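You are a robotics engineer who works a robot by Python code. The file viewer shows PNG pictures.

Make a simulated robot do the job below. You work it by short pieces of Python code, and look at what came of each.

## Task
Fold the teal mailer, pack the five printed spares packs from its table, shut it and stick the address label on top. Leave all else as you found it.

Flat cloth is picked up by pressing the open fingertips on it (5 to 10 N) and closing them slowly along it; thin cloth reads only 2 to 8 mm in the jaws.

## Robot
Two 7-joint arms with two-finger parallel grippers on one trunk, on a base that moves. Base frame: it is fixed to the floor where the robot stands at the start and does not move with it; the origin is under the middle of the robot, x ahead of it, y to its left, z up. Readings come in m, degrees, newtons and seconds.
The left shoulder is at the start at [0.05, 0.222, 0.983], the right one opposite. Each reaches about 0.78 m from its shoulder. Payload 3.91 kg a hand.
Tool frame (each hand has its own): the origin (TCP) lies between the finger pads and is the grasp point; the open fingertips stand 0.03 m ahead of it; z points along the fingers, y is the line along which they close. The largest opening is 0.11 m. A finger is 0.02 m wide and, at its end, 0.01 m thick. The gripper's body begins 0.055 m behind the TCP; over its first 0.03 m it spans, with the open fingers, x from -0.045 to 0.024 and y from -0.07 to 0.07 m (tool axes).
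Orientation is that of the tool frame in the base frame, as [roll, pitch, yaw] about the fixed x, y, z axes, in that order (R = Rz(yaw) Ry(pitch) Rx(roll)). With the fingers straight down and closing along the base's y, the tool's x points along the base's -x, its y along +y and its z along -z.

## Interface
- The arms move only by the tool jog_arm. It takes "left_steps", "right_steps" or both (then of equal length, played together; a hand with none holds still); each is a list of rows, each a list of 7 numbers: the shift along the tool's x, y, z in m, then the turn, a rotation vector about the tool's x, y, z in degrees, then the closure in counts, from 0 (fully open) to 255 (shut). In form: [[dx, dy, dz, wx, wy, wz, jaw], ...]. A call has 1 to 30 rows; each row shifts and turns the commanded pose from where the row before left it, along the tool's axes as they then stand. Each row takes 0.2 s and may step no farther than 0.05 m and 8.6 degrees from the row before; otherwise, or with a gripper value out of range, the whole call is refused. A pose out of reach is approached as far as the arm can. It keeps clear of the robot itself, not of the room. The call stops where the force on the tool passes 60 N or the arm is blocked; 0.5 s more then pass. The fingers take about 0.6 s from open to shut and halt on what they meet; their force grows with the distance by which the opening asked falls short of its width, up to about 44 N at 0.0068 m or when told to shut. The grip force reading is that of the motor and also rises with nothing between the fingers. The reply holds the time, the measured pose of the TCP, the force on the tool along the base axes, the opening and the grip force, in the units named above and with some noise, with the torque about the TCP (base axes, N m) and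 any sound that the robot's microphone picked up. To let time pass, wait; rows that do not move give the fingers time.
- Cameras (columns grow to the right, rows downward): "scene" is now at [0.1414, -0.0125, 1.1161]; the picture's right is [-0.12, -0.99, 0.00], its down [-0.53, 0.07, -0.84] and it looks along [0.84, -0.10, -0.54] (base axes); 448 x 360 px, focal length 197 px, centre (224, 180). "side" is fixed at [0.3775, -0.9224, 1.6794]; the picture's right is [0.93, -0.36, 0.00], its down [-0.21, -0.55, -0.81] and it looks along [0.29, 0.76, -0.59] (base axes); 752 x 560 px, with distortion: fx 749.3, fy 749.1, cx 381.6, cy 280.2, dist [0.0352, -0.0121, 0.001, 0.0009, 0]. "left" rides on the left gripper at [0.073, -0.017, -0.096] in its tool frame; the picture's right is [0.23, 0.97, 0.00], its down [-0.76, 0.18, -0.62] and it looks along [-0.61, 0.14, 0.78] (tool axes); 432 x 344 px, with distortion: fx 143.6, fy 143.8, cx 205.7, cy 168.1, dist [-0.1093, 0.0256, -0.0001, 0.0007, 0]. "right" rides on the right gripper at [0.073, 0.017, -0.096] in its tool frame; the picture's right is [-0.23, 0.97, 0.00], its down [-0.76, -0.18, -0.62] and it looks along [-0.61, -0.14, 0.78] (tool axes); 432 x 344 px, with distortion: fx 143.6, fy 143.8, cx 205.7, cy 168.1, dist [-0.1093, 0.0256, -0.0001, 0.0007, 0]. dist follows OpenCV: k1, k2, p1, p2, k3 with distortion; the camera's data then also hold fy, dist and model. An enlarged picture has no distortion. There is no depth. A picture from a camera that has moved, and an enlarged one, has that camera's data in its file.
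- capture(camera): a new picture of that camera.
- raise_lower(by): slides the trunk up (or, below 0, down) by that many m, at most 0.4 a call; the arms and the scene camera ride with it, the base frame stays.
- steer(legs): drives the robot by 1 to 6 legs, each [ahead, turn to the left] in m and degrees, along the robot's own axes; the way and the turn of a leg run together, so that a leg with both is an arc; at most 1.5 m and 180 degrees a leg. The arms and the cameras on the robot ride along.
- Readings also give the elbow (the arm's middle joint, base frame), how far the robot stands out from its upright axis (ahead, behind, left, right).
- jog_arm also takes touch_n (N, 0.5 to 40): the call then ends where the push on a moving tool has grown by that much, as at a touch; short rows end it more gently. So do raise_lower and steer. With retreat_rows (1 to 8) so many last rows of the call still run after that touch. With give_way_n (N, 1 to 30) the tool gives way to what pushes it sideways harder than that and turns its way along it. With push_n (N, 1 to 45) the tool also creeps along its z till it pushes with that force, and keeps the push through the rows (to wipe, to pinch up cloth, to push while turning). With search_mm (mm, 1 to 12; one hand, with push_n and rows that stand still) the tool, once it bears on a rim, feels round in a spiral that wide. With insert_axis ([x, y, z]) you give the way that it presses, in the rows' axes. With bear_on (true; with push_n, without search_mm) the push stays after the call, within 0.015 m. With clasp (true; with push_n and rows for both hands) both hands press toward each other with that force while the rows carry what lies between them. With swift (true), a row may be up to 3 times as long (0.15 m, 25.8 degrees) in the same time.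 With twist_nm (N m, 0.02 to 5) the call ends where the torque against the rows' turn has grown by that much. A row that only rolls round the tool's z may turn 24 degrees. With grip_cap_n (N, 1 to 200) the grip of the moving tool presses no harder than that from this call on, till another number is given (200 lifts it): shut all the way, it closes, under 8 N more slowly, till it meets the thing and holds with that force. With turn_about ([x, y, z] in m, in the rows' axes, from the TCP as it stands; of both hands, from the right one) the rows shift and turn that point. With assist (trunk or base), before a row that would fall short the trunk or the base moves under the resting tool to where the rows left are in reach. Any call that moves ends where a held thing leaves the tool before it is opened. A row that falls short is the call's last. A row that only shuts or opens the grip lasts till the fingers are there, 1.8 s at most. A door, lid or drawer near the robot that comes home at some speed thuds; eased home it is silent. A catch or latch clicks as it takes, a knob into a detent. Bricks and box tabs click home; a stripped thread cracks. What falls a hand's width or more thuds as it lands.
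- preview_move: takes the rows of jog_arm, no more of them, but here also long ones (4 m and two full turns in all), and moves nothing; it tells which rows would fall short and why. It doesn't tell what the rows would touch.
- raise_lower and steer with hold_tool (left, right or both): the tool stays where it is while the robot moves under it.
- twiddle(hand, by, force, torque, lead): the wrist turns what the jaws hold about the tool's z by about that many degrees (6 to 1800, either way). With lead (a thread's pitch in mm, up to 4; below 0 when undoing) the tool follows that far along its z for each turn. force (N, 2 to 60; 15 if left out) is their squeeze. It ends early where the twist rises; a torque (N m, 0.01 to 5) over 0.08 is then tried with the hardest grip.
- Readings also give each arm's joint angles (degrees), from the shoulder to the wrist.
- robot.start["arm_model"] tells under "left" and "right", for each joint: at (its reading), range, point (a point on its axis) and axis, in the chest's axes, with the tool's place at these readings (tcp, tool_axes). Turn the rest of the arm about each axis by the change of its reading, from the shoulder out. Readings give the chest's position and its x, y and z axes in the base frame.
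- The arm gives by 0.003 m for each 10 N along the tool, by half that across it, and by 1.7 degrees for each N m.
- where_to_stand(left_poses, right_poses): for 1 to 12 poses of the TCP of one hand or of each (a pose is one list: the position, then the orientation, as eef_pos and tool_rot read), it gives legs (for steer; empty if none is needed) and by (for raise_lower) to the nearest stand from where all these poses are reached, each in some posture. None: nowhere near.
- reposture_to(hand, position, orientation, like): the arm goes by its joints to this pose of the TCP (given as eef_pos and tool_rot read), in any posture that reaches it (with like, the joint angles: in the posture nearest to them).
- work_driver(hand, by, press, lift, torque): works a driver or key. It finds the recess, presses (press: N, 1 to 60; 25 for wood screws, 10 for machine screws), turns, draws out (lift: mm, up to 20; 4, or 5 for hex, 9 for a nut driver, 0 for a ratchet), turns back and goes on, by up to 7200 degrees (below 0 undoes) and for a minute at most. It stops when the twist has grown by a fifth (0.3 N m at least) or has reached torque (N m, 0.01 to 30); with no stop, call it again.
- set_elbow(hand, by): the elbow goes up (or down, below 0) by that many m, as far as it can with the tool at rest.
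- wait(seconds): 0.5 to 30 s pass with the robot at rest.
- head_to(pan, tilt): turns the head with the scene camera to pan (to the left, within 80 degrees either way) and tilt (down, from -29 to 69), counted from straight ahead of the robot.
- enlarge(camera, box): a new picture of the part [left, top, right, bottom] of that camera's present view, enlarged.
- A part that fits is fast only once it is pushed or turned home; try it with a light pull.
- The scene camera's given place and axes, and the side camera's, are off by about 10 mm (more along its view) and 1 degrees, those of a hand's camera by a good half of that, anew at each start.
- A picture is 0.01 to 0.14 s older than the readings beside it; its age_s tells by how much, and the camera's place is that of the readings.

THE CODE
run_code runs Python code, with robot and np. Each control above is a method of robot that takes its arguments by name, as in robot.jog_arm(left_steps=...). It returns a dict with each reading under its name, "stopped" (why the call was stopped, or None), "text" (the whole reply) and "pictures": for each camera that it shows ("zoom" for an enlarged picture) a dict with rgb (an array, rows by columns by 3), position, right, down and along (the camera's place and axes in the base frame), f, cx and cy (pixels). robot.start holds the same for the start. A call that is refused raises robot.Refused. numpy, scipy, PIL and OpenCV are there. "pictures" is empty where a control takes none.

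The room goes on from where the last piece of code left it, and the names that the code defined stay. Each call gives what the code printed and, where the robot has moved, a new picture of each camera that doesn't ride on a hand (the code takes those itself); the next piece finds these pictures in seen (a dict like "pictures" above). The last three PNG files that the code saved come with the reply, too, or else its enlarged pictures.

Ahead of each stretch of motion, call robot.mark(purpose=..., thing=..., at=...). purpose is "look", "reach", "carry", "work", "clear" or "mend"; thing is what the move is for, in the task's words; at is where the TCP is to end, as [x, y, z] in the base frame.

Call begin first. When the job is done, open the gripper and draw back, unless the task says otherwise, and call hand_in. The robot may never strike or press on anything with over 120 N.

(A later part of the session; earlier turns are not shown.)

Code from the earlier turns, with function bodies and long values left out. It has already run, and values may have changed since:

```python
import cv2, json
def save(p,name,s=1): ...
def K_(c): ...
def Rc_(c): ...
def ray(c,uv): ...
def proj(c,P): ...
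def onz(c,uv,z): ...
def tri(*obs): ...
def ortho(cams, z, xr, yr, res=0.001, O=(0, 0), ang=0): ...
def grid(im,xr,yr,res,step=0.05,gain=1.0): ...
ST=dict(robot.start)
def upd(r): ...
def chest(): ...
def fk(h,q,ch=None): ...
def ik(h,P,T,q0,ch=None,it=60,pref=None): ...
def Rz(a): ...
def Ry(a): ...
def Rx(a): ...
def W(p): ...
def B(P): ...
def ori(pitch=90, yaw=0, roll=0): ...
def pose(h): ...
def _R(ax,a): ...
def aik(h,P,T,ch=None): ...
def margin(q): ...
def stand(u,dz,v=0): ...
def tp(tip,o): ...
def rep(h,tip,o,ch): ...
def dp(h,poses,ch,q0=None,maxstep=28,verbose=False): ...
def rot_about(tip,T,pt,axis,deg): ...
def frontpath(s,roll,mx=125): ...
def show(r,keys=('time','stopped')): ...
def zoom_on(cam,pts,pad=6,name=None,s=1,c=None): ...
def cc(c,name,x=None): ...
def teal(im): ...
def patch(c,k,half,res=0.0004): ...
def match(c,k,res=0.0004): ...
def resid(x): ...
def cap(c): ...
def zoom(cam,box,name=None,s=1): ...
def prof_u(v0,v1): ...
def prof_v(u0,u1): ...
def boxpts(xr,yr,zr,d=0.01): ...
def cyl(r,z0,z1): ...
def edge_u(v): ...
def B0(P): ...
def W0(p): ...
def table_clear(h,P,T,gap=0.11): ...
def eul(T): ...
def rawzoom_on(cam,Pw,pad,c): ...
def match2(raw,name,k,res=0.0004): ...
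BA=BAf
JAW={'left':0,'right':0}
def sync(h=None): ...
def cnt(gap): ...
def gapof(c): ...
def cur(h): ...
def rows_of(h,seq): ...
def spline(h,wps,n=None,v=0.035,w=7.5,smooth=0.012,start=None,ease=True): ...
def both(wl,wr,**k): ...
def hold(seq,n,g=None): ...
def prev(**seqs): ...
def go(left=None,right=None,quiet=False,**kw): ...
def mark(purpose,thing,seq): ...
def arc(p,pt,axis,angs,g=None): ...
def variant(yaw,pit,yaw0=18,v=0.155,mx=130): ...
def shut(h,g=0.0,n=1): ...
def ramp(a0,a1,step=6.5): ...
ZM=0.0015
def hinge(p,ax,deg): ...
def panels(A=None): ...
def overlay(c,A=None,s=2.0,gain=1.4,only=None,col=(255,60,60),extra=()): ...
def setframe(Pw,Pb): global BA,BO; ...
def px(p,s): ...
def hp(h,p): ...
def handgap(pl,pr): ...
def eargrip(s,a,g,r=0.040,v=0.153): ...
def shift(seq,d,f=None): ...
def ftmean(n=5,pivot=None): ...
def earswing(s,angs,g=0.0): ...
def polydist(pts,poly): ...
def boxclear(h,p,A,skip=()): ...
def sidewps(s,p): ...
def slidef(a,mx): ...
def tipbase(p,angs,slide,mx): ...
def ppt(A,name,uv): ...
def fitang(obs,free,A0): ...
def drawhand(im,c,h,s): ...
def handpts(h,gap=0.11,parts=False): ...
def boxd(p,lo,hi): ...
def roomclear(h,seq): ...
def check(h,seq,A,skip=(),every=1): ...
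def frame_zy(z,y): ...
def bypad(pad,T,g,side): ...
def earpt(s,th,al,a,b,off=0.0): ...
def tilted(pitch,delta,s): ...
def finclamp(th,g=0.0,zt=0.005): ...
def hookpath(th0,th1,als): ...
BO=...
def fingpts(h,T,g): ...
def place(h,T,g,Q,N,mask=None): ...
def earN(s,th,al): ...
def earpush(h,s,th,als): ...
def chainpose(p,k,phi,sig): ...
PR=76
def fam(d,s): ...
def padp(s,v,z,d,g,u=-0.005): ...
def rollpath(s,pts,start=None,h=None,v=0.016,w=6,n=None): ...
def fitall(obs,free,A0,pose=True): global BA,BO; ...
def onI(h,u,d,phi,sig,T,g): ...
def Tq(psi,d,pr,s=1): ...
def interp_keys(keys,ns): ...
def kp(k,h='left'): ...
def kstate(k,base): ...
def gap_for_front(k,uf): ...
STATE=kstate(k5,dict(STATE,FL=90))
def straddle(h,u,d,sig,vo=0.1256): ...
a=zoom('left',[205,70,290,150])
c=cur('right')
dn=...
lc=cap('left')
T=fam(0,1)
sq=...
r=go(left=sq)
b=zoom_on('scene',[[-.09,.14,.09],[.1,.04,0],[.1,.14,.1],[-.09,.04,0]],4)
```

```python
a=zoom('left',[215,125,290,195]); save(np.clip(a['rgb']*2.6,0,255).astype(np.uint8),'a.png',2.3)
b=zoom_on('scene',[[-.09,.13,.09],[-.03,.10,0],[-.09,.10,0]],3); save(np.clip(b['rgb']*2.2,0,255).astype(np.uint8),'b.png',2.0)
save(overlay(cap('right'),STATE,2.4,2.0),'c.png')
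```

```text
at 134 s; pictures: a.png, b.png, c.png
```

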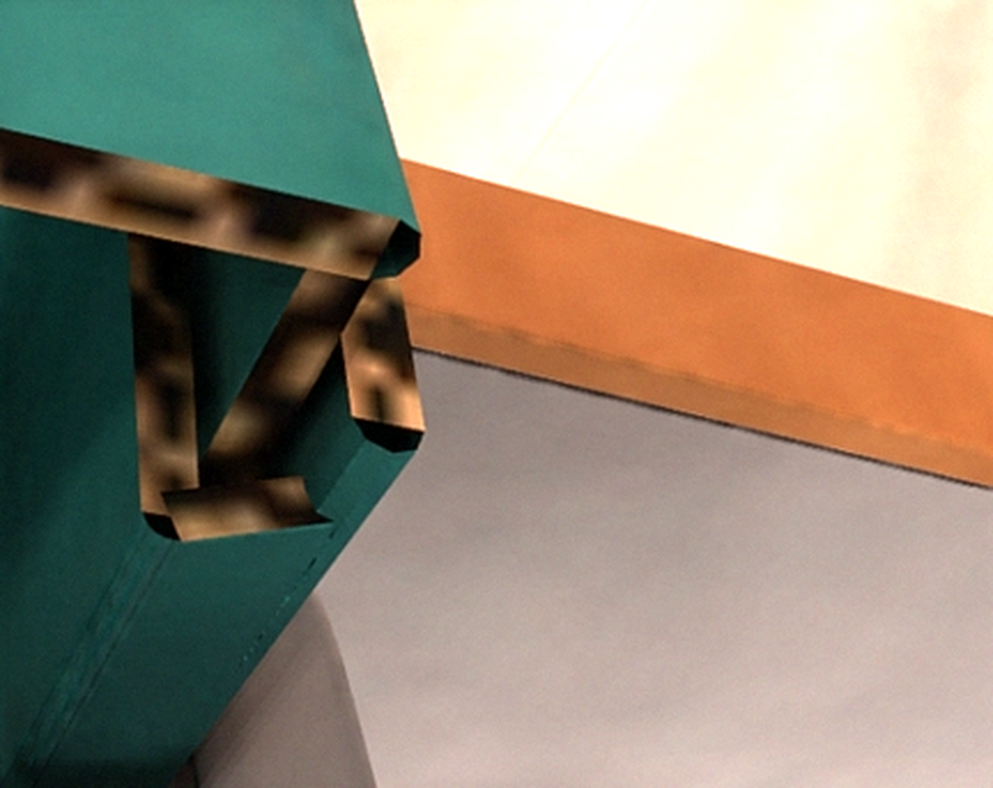

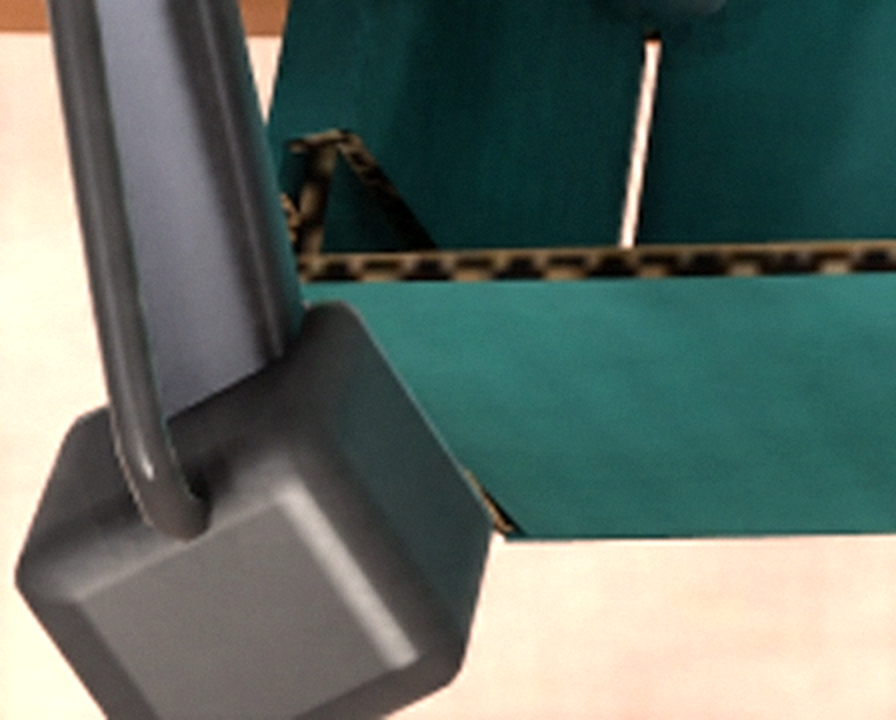

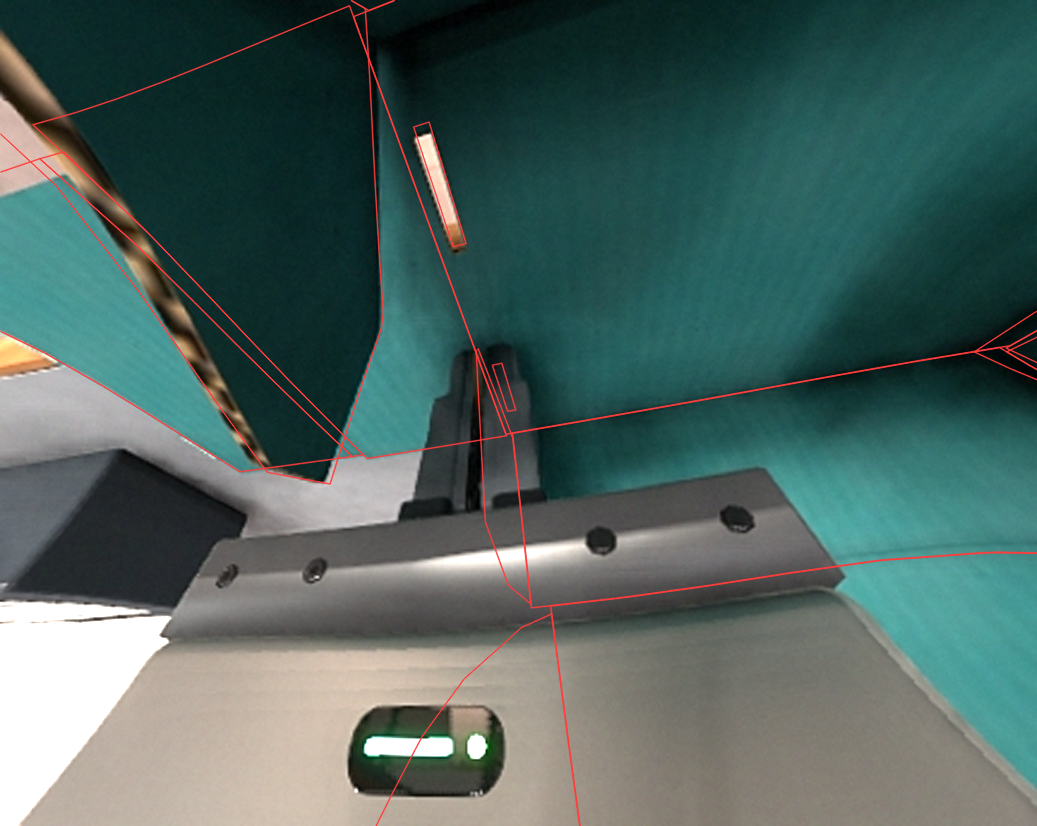

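```python
def sounds(r):
    s=[f'{k}: {r[k]}' for k in r if k not in robot.start and 'joints allow' not in k and 'mean force' not in k and k!='pictures']
    return s
sync('right'); R0=cur('right')
Rup=rot_about(R0[0]+[0,0,0.002],R0[1],[.079,0,ZM],[0,1,0],4.5)
cL=cur('left'); Lh=(cL[0]+[0,0,0.0015],cL[1],0.0104)
robot.mark(purpose='work',thing='teal mailer: back wall upright',at=tp(R0[0],R0[1])[0].tolist())
r=go(left=[Lh]*4,right=[(R0[0]+[0,0,0.002],R0[1],0.0),(R0[0]+[0,0,0.002],R0[1],0.008),Rup+(0.008,),Rup+(0.008,)])
r=go(right=[Rup+(0.0,)],quiet=True); print(sounds(r))
sync('right'); R1=cur('right')
r=go(right=[rot_about(R1[0],R1[1],[.079,0,ZM],[0,1,0],-a)+(0.0,) for a in (1.5,3,4.5,4.5)])
a=zoom('left',[215,125,290,195]); save(np.clip(a['rgb']*2.6,0,255).astype(np.uint8),'a.png',2.0)
b=zoom_on('scene',[[-.09,.14,.09],[.1,.04,0],[.1,.14,.1],[-.09,.04,0]],4); save(np.clip(b['rgb']*2.2,0,255).astype(np.uint8),'b.png',2.2)
```

```text
t 135.7 stopped None
 l tip [-0.0189  0.1194  0.0151] z [ 0.24  0.   -0.97] F [0.2 1.3 0.8] M [-0.02  0.04  0.01] gap 0.0109 gf 2.2 q [ 47  45 -80 119  40 -82  75]
 r tip [ 0.0269 -0.1166  0.0062] z [ 0.14  0.   -0.99] F [-0.6 -0.5 -0.7] M [ 0.05 -0.02  0.01] gap 0.0086 gf 0.4 q [  88   22 -124  100   71  -55   86]
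  * left joints allow a turn about the tool's z of: [280.0, -160.0]
  * right joints allow a turn about the tool's z of: [90.0, -260.0]
  ! right off by [ 0.0008  0.0015 -0.0061] 0.0 deg
  ! right off by [ 0.0009  0.0015 -0.0061] 0.1 deg
[]
t 137.3 stopped None
 l tip [-0.0192  0.1197  0.015 ] z [ 0.24  0.   -0.97] F [ 0.1  1.1 -1.1] M [-0.03  0.01  0.02] gap 0.0109 gf 2.0 q [ 47  45 -80 119  40 -82  75]
 r tip [ 0.0267 -0.1173  0.0059] z [ 0.21  0.   -0.98] F [ 1.4 -1.  10. ] M [0.02 0.41 0.05] gap 0.0020 gf 44.2 q [  87   22 -125  103   63  -55   92]
  * right joints allow a turn about the tool's z of: [150.0, -270.0]
  ! right off by [ 0.0001 -0.0007  0.0039] 0.4 deg
at 137 s; pictures: scene, side, a.png, b.png
```

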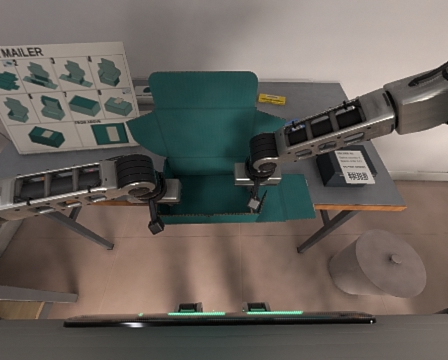

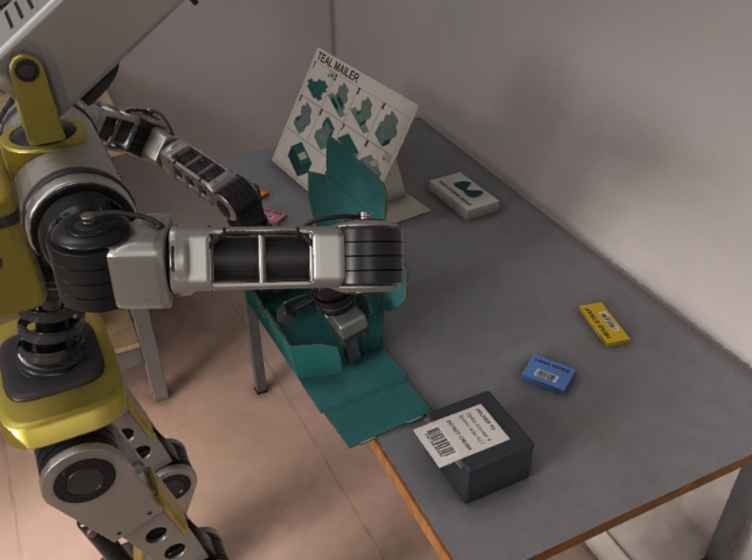

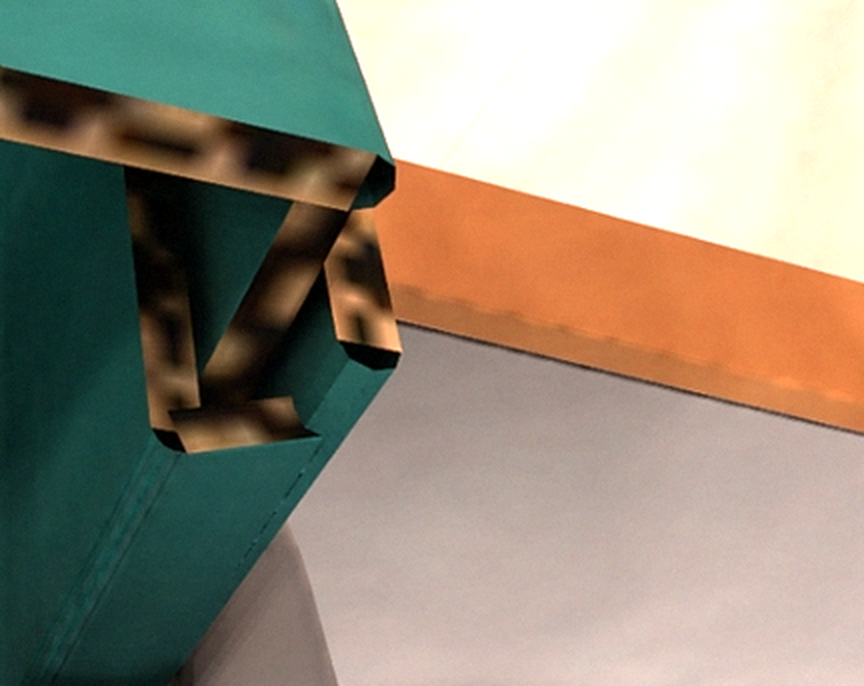

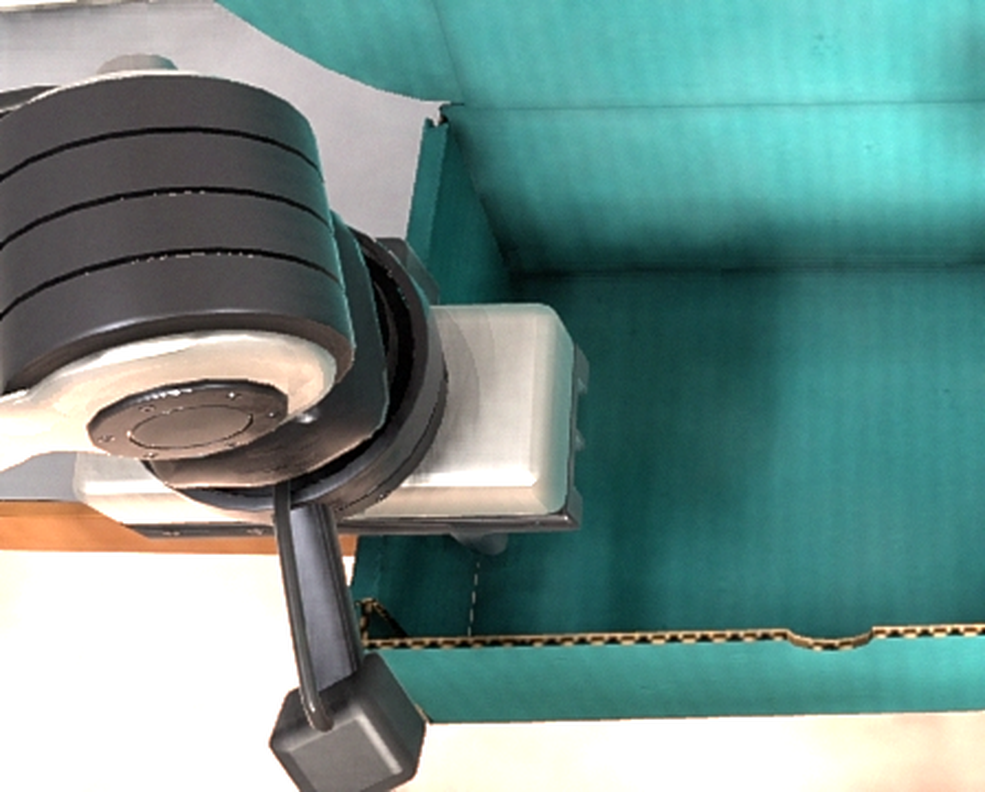

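```python
import inspect
c=cap('scene'); save(overlay(c,STATE,2.2,1.3),'a.png')
cl=cap('left'); save(np.clip(cv2.resize(cl['rgb'],None,fx=2.2,fy=2.2,interpolation=cv2.INTER_CUBIC)*1.3,0,255).astype(np.uint8),'b.png')
z=zoom_on('side',[[-.12,-.3,0],[.35,-.3,0],[-.12,.2,.15],[.35,.2,.15]],name='c.png')
print(cur('left'),cur('right'),JAW,PR)
```

```text
(array([-0.02  ,  0.1198,  0.0145]), array([[-0.9703,  0.    ,  0.2419],
       [ 0.    ,  1.    , -0.    ],
       [-0.2419,  0.    , -0.9703]]), 0.010352941176470587) (array([ 0.0268, -0.1165,  0.0021]), array([[-0.9759, -0.0015,  0.2181],
       [-0.0007,  1.    ,  0.0036],
       [-0.2181,  0.0033, -0.9759]]), 0.0) {'left': 231, 'right': 255} 76
at 137 s; pictures: a.png, b.png, c.png
```

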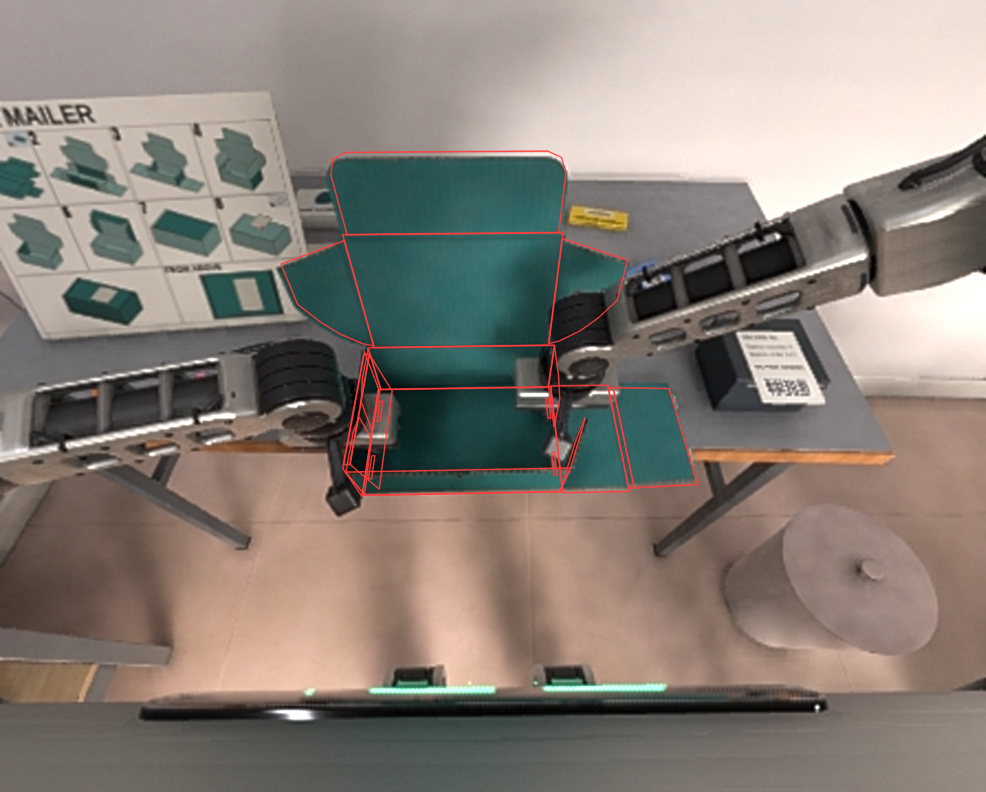

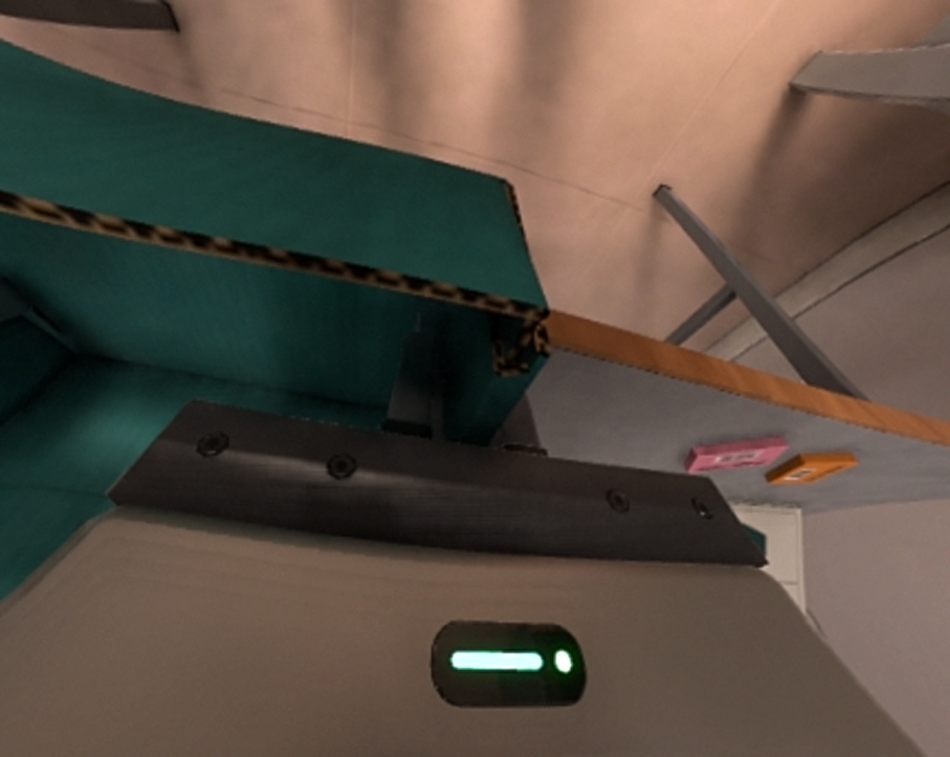

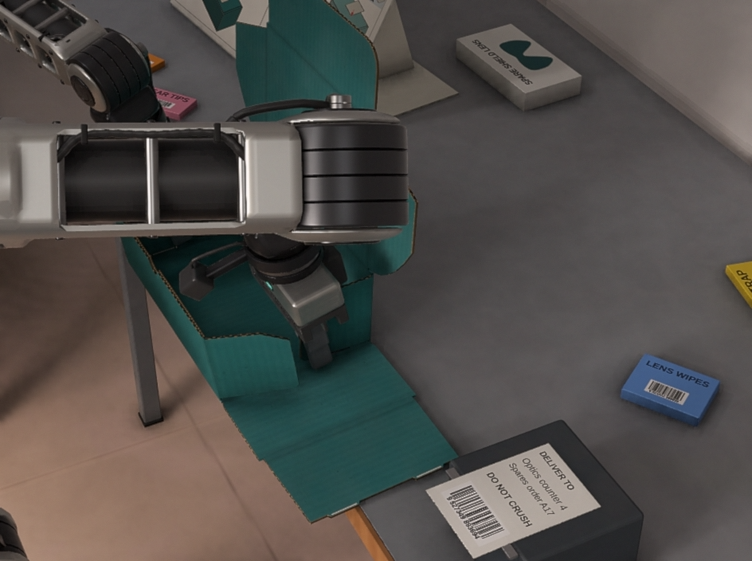

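```python
z=zoom_on('right',[[-.09,.12,0],[.09,.12,0],[-.09,.12,.09],[.09,.12,.09],[-.09,.09,0],[.09,.09,0]],name='a.png')
def bright(z,g=2.2,s=1.5,gam=0.8):
    im=cv2.resize(z['rgb'],None,fx=s,fy=s,interpolation=cv2.INTER_CUBIC).astype(float)/255
    return (np.clip(im*g,0,1)**gam*255).astype(np.uint8)
save(bright(z,2.5,2),'a.png')
z2=zoom('left',[205,125,275,185],None,1); save(bright(z2,2.2,2),'b.png')
z3=zoom_on('scene',[[-.09,.13,0],[.09,.13,0],[-.09,.13,.09],[.09,.13,.09],[-.09,.07,0],[.09,.07,0]]); save(bright(z3,2.2,2),'c.png')
```

```text
at 137 s; pictures: a.png, b.png, c.png
```

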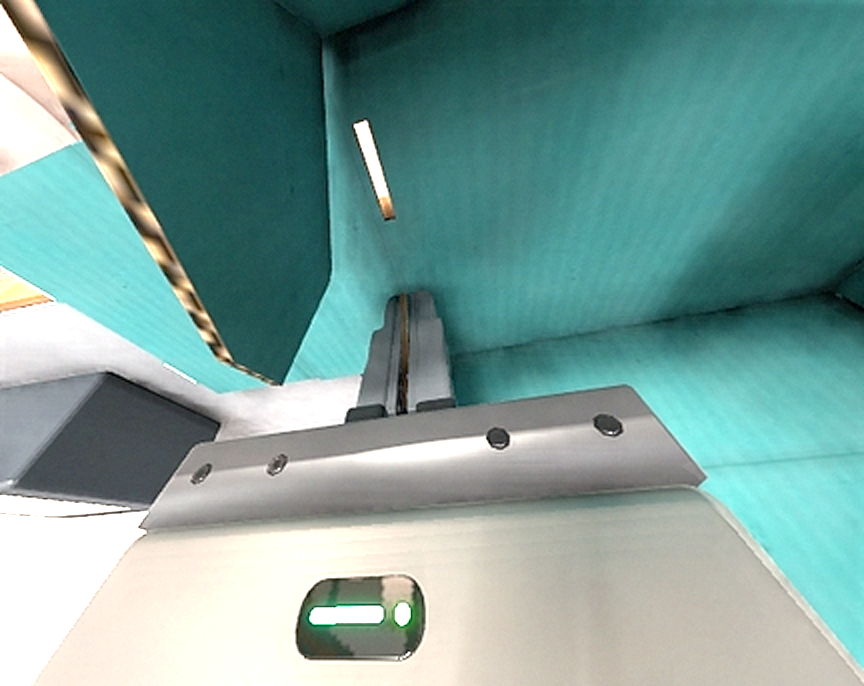

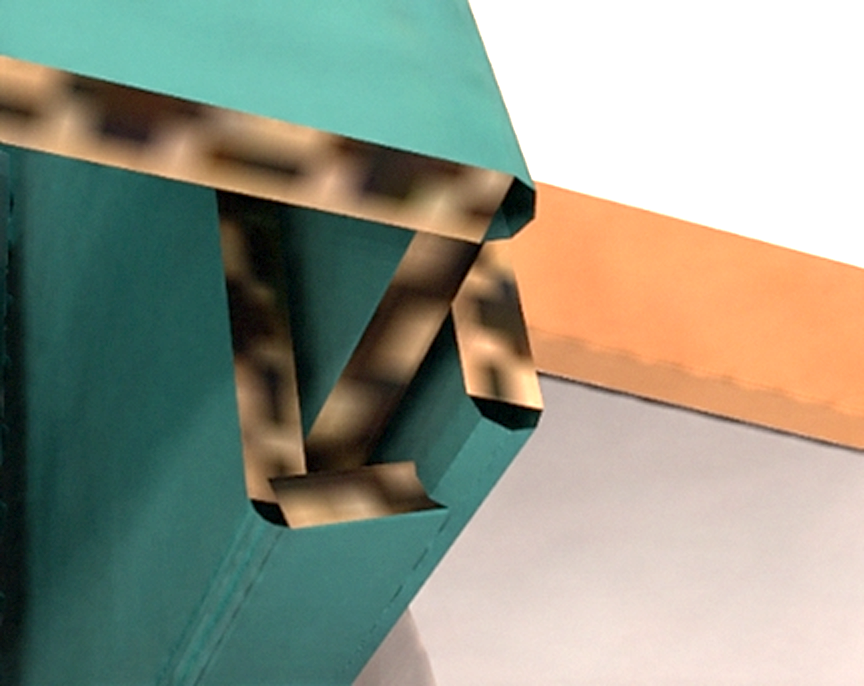

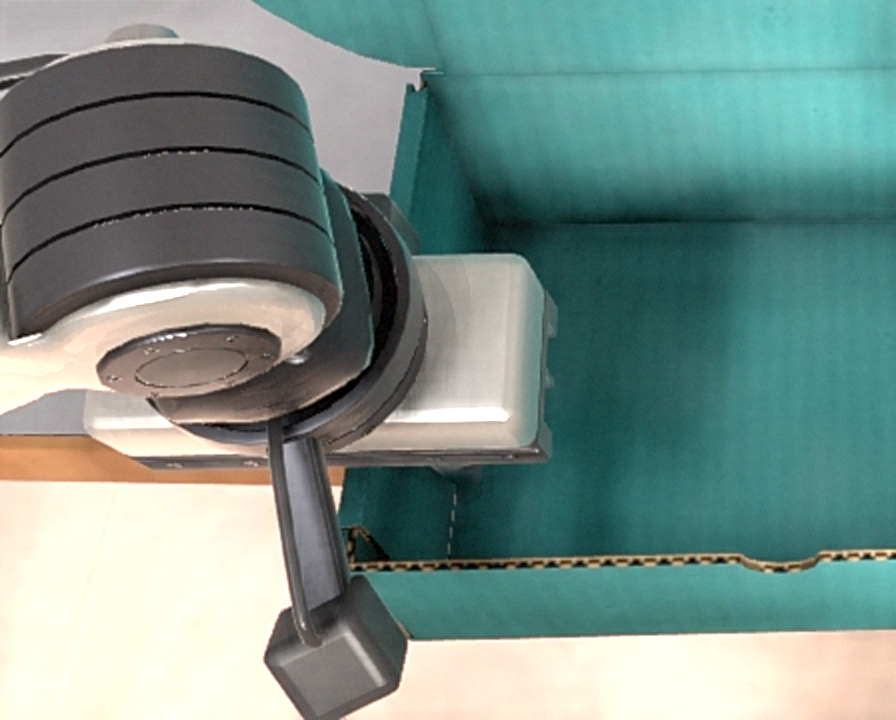

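```python
STATE.update(F=84.5,Bk=87.5,lid=-2,FR=65)
for u in (0.02,0.03,0.04,0.045):
    p=(np.array([u,0.1198,0.010]),fam(0,1),0.0105)
    print(u,boxclear('left',p,STATE,skip=('OL','SL','IL','FL','BL','base')),handgap(p,cur('right')),roomclear('left',[p]))
seq=spline('left',[([0.04,0.1198,0.0135],fam(0,1),None)],v=0.012)
prev(left=seq)
print({k:(v.min(0).round(3),v.max(0).round(3)) for k,v in handpts('left',0.0105,True).items()})
print(ST['left_ft_force'],ST['right_ft_force'],ST['left_gripper_force'])
```

```text
0.02 (0.0151, 'cam', 'F') 0.09667916170712773 card 0.205 disp 0.398
0.03 (0.0124, 'cam', 'F') 0.09668832457366847 card 0.196 disp 0.398
0.04 (0.0126, 'cam', 'F') 0.0967428880362253 card 0.188 disp 0.398
0.045 (0.0151, 'cam', 'F') 0.09669775483973184 card 0.183 disp 0.398
preview: every row is in reach
{'fing': (array([-0.01 , -0.021, -0.055]), array([0.01 , 0.021, 0.03 ])), 'body': (array([-0.045, -0.07 , -0.108]), array([ 0.024,  0.07 , -0.055])), 'wrist': (array([-0.041, -0.04 , -0.232]), array([ 0.041,  0.04 , -0.112])), 'cam': (array([ 0.04 , -0.035, -0.135]), array([ 0.097,  0.001, -0.084]))}
[0.0, 1.1, -1.1] [1.5, -0.8, 10.0] 2.0
at 137 s; pictures: scene, side
```

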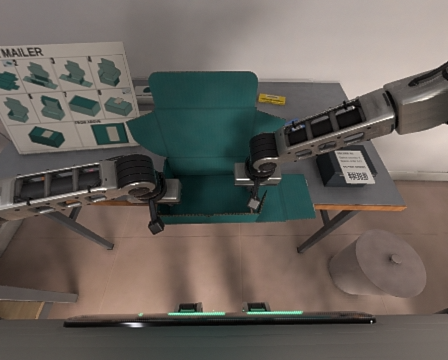

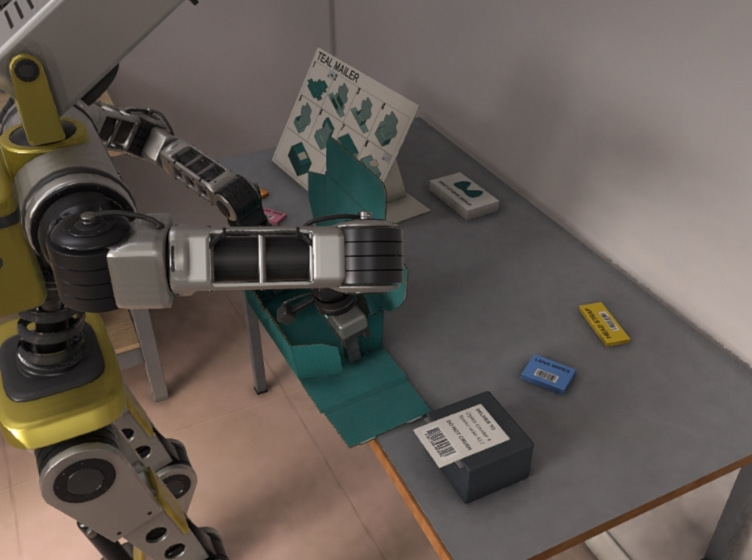

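```python
seq=spline('left',[([0.04,0.1200,0.0135],fam(0,1),None)],v=0.014)
seq2=spline('left',[([0.04,0.1200,0.0055],fam(0,1),None)],start=seq[-1],n=4)
mark('work','left inner wall of the teal mailer',seq2)
r=go(left=seq)
if not r['stopped']:
    r=go(left=seq2,touch_n=12)
    print(r['text'])
```

```text
t 139.0 stopped None
 l tip [0.0366 0.1208 0.0127] z [ 0.23 -0.02 -0.97] F [-6.   2.6  3.6] M [-0.38  0.17 -0.41] gap 0.0121 gf 13.9 q [ 50  42 -77 107  46 -78  66]
 r tip [ 0.0289 -0.1233  0.0067] z [ 0.21 -0.01 -0.98] F [ 4.  -7.4  8.7] M [-0.07  0.53 -0.92] gap 0.0036 gf 44.4 q [  87   23 -125  102   64  -56   93]
  * left joints allow a turn about the tool's z of: [270.0, -160.0]
  ! left off by [-0.0032  0.0013 -0.0007] 1.3 deg
t 140.1 stopped None
 l tip [0.0385 0.1194 0.0118] z [ 0.24 -0.02 -0.97] F [-5.9  5.6 12.4] M [-0.55  0.11 -0.4 ] gap 0.0127 gf 11.4 q [ 51  41 -78 106  46 -77  66]
 r tip [ 0.0284 -0.1229  0.0053] z [ 0.2  -0.01 -0.98] F [ 6.7 -6.7  7.1] M [-0.1   0.93 -0.94] gap 0.0036 gf 43.8 q [  87   22 -125  101   65  -56   92]
  * left joints allow a turn about the tool's z of: [270.0, -160.0]
  ! left off by [-0.0013 -0.      0.0064] 1.2 deg
time: 140.1
left_eef_pos: [0.6565, 0.2343, 0.8408]
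left_tool_rot: [-179.0, 13.7, -173.1]
left_ft_force: [-6.6, 4.8, 12.4]
left_torque: [-0.56, 0.04, -0.4]
left_finger_gap: 0.0127
left_gripper_force: 11.4
left_joint angles: [50.8, 41.3, -78.2, 106.3, 46.1, -77.2, 66.0]
left_elbow: [0.4463, 0.4653, 1.0659]
right_eef_pos: [0.6786, -0.0074, 0.8345]
right_tool_rot: [-179.8, 11.6, -174.8]
right_ft_force: [7.5, -5.8, 7.1]
right_torque: [-0.22, 0.91, -0.94]
right_finger_gap: 0.0036
right_gripper_force: 43.8
right_joint angles: [87.0, 22.5, -124.7, 101.4, 64.8, -55.6, 92.4]
right_elbow: [0.6214, -0.2477, 1.1867]
left joints allow a turn about the tool's z of: [270.0, -160.0]
trunk travel left (down, up): [-0.453, 0.029]
robot x, y, heading: [0.2542, 0.0355, 6.2]
stands out: [0.451, 0.293, 0.469, 0.389]
chest position: [0.2554, 0.035, 1.2125]
chest axes: [[0.9935, 0.114, 0.0012], [-0.114, 0.9935, 0.0002], [-0.0012, -0.0003, 1.0]]
head pan, tilt: [-0.1, 56.1]
at 140 s; pictures: scene, side
```

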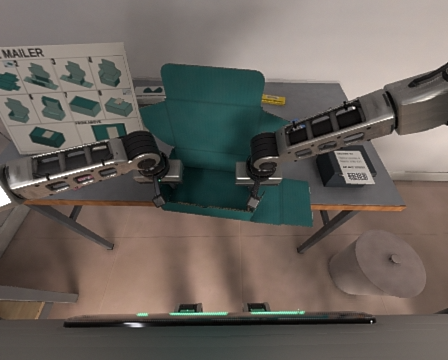

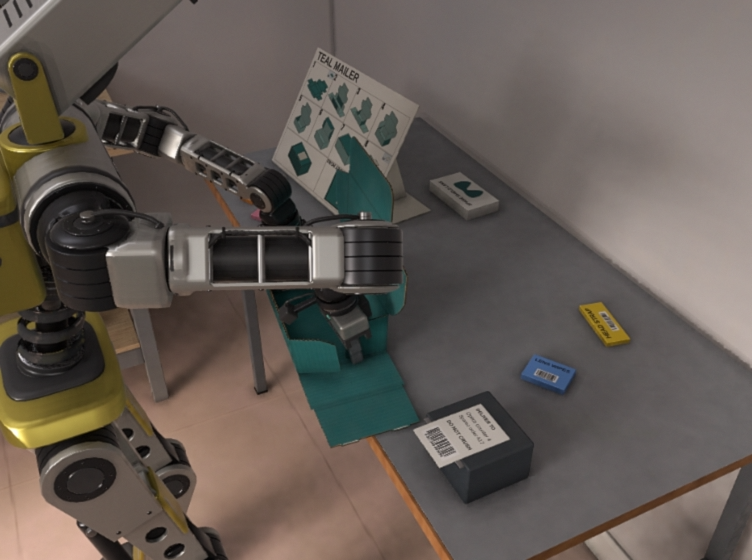

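```python
z3=zoom_on('scene',[[-.12,.2,0],[.1,.2,0.1],[-.12,-.3,0],[.1,-.3,0]]); save(bright(z3,1.6,2.4),'a.png')
cl=cap('left'); save(bright(cl,1.6,2.2),'b.png')
cr=cap('right'); save(bright(cr,1.6,2.2),'c.png')
```

```text
at 140 s; pictures: a.png, b.png, c.png
```

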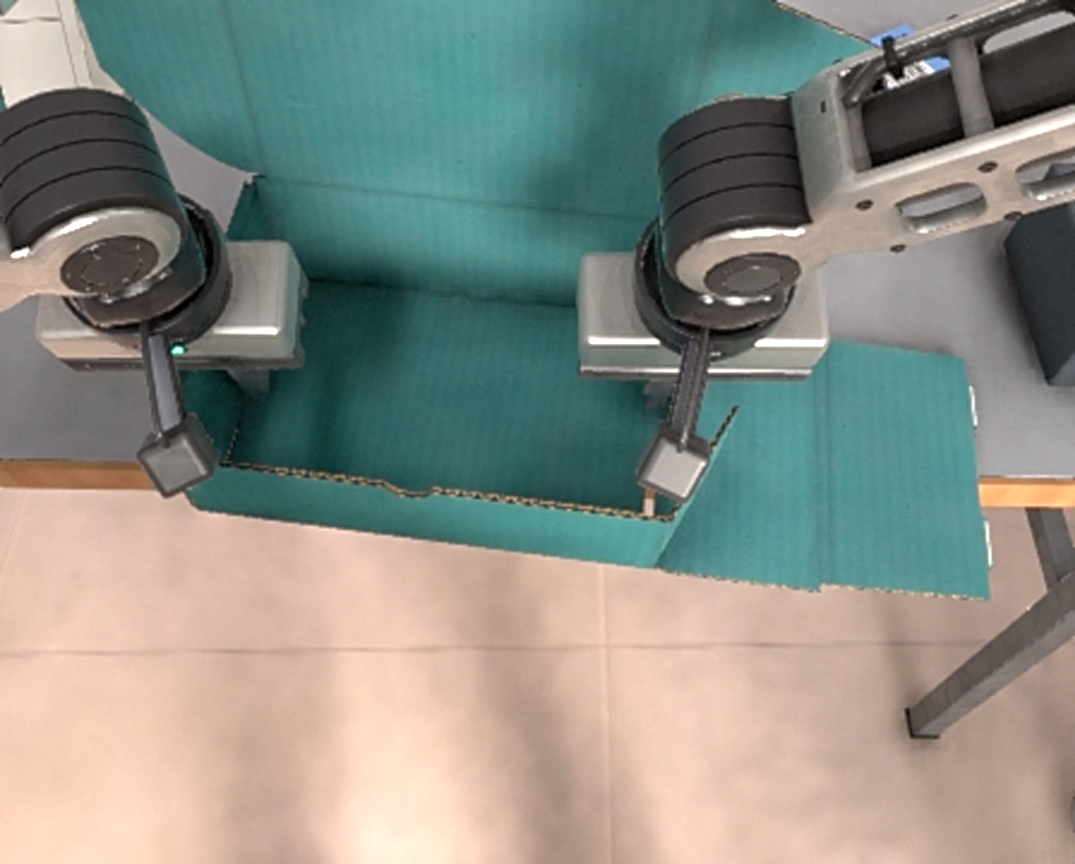

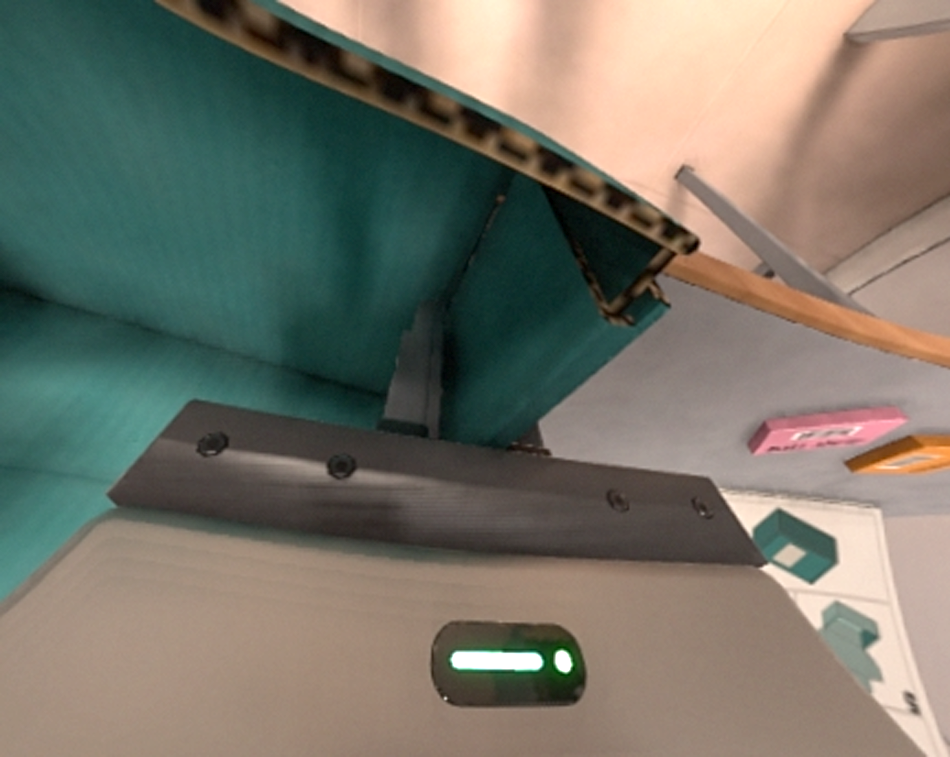

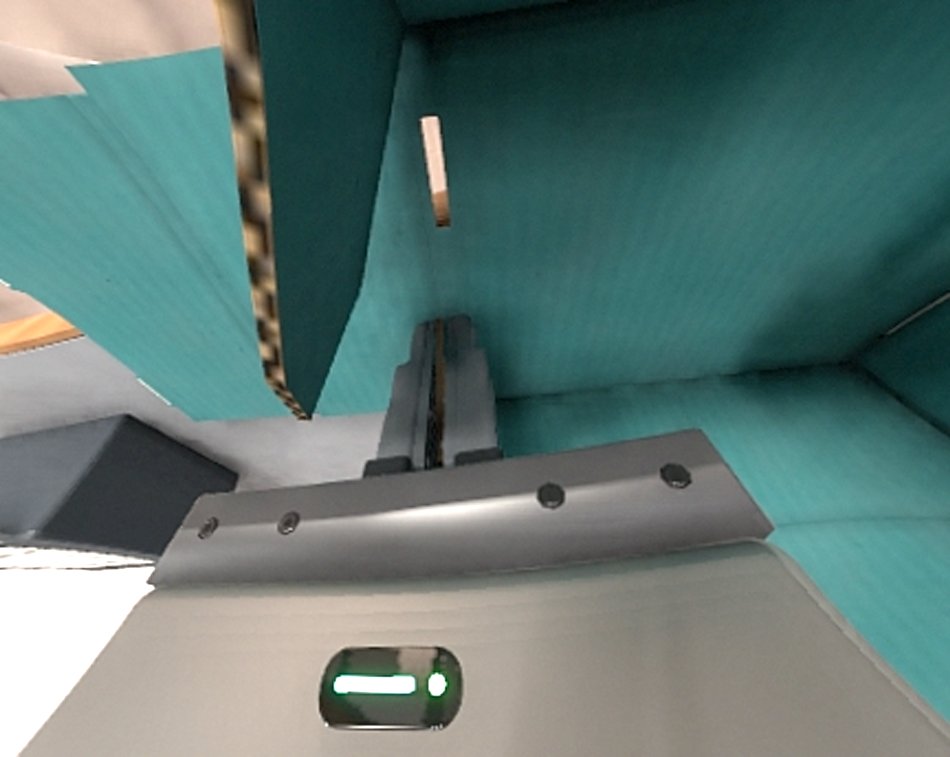

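```python
obs=[(z3,2.4,'IR',(-.073,-.2935),(990,599)),(z3,2.4,'IR',(.073,-.2935),(966,358)),(z3,2.4,'OR',(-.0805,-.2062),(820,589)),
(z3,2.4,'base',(-.0805,-.1215),(658,568)),(z3,2.4,'base',(-.0805,.1235),(196,508)),(z3,2.4,'F',(-.162,-.12),(673,518)),(z3,2.4,'Bk',(.162,.112),(259,178)),(z3,2.4,'F',(-.162,0),(408,485))]
BOold,BAold=BO.copy(),BA
A=fitall(obs,['F','Bk'],STATE); STATE.update(A)
save(overlay(z3,STATE,2.4,1.5),'a.png')
save(overlay(cap('left'),STATE,2.2,1.6),'b.png')
save(overlay(cap('right'),STATE,2.2,1.6),'c.png')
show(ST)
print(cur('left'),cur('right'))
```

```text
{'F': 82.4, 'Bk': 87.4} frame [-0.0626  0.0367  0.    ] -8.35 res 3.4
t 140.1 stopped None
 l tip [-0.0053  0.1207  0.0118] z [ 0.24  0.02 -0.97] F [-6.7  4.6 12.4] M [-0.56  0.03 -0.4 ] gap 0.0127 gf 11.4 q [ 51  41 -78 106  46 -77  66]
 r tip [ 0.0216 -0.1203  0.0053] z [ 0.2   0.02 -0.98] F [ 7.6 -5.6  7.1] M [-0.24  0.9  -0.94] gap 0.0036 gf 43.8 q [  87   22 -125  101   65  -56   92]
  * left joints allow a turn about the tool's z of: [270.0, -160.0]
  * right joints allow a turn about the tool's z of: [150.0, -270.0]
  * left_mean force: [-0.11, 0.72, -0.25]
  * right_mean force: [0.1, -0.46, -0.22]
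  * right_still pressing with: 10
  * stopped in row 3 (left hand): the force on the tool changed by as much as was asked; the commanded pose now lies on the row's line, as far along as the tool got
(array([-0.0039,  0.1215,  0.0055]), array([[-0.959 , -0.1522,  0.2391],
       [-0.1477,  0.9884,  0.0368],
       [-0.2419,  0.    , -0.9703]]), 0.010352941176470587) (array([ 0.019 , -0.1143,  0.0021]), array([[-0.9644, -0.1537,  0.2151],
       [-0.1493,  0.9881,  0.0368],
       [-0.2181,  0.0033, -0.9759]]), 0.0)
at 140 s; pictures: a.png, b.png, c.png
```

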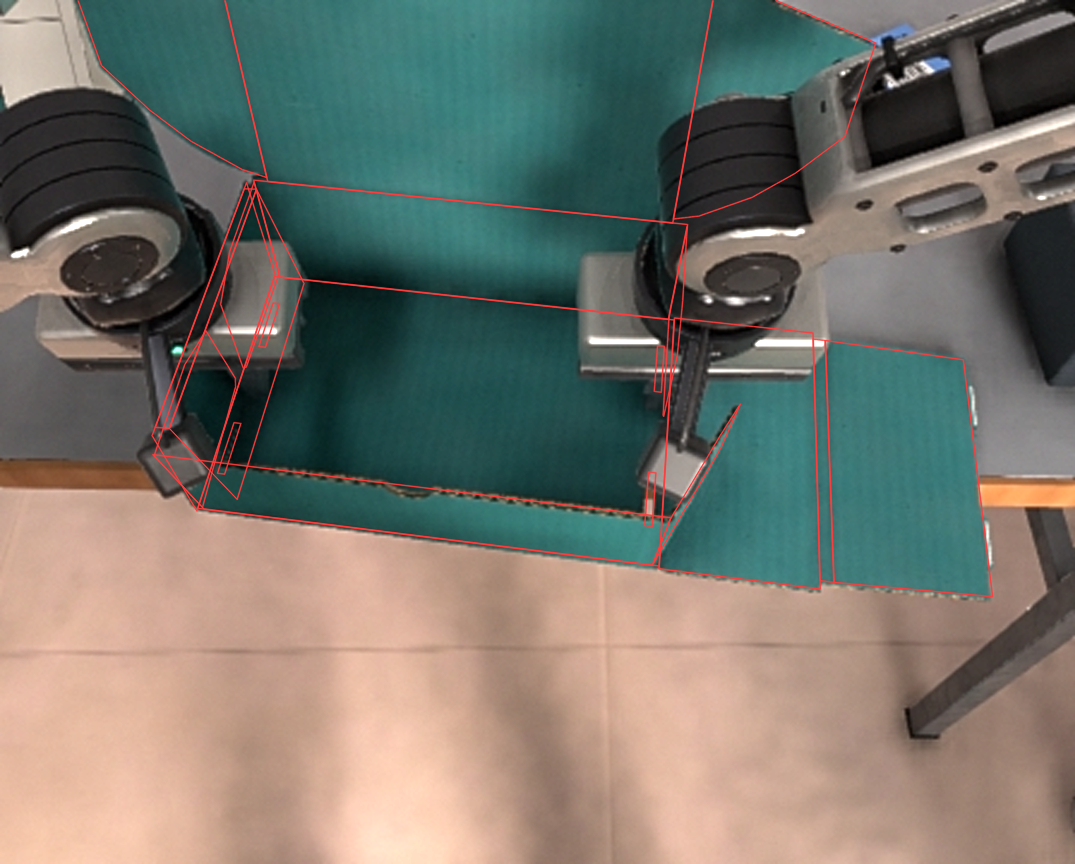

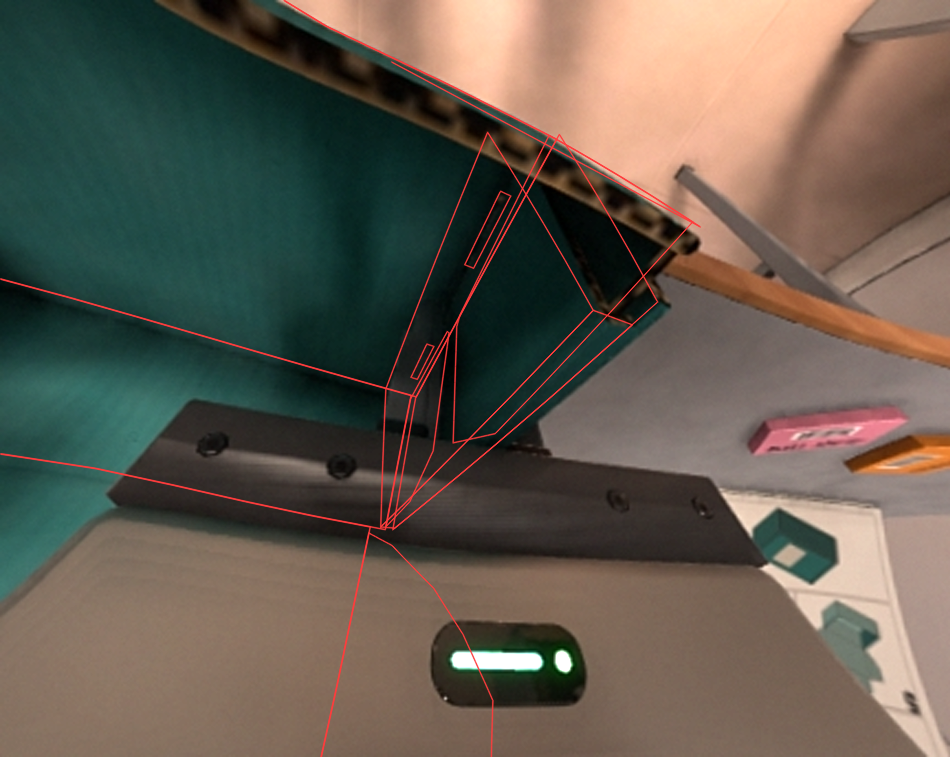

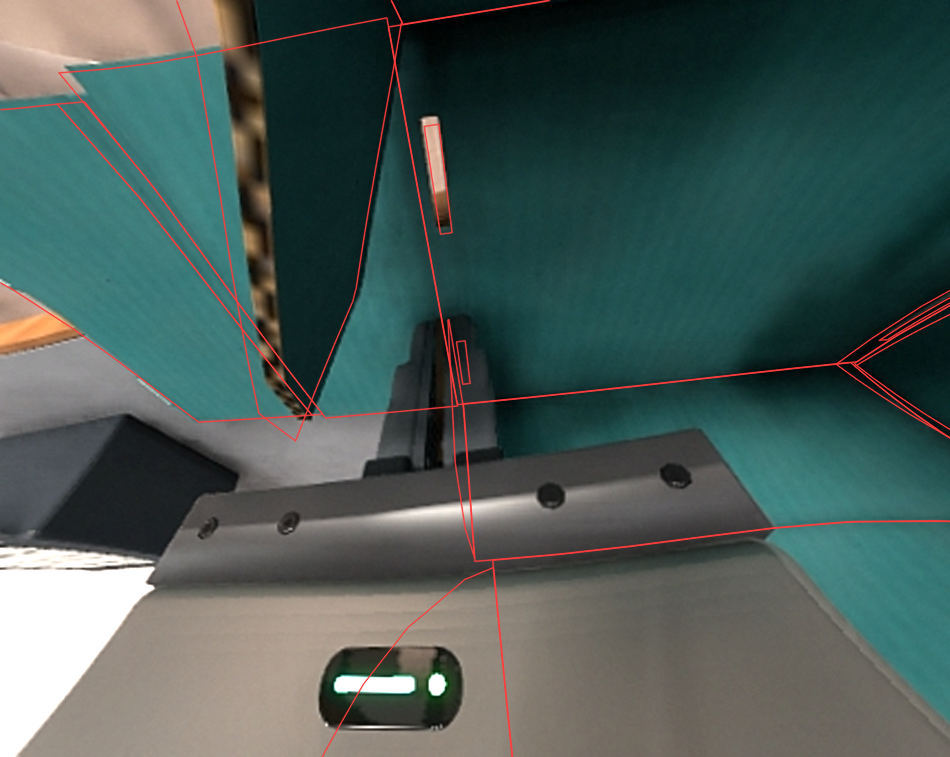

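```python
z1=zoom('left',[195,75,255,145],None,1); save(bright(z1,3,2),'a.png')
z2=zoom('right',[372,115,432,175],None,1); save(bright(z2,3,2),'b.png')
z2=zoom('left',[245,95,325,160],None,1); save(bright(z2,2.2,2),'c.png')
```

```text
at 140 s; pictures: a.png, b.png, c.png
```

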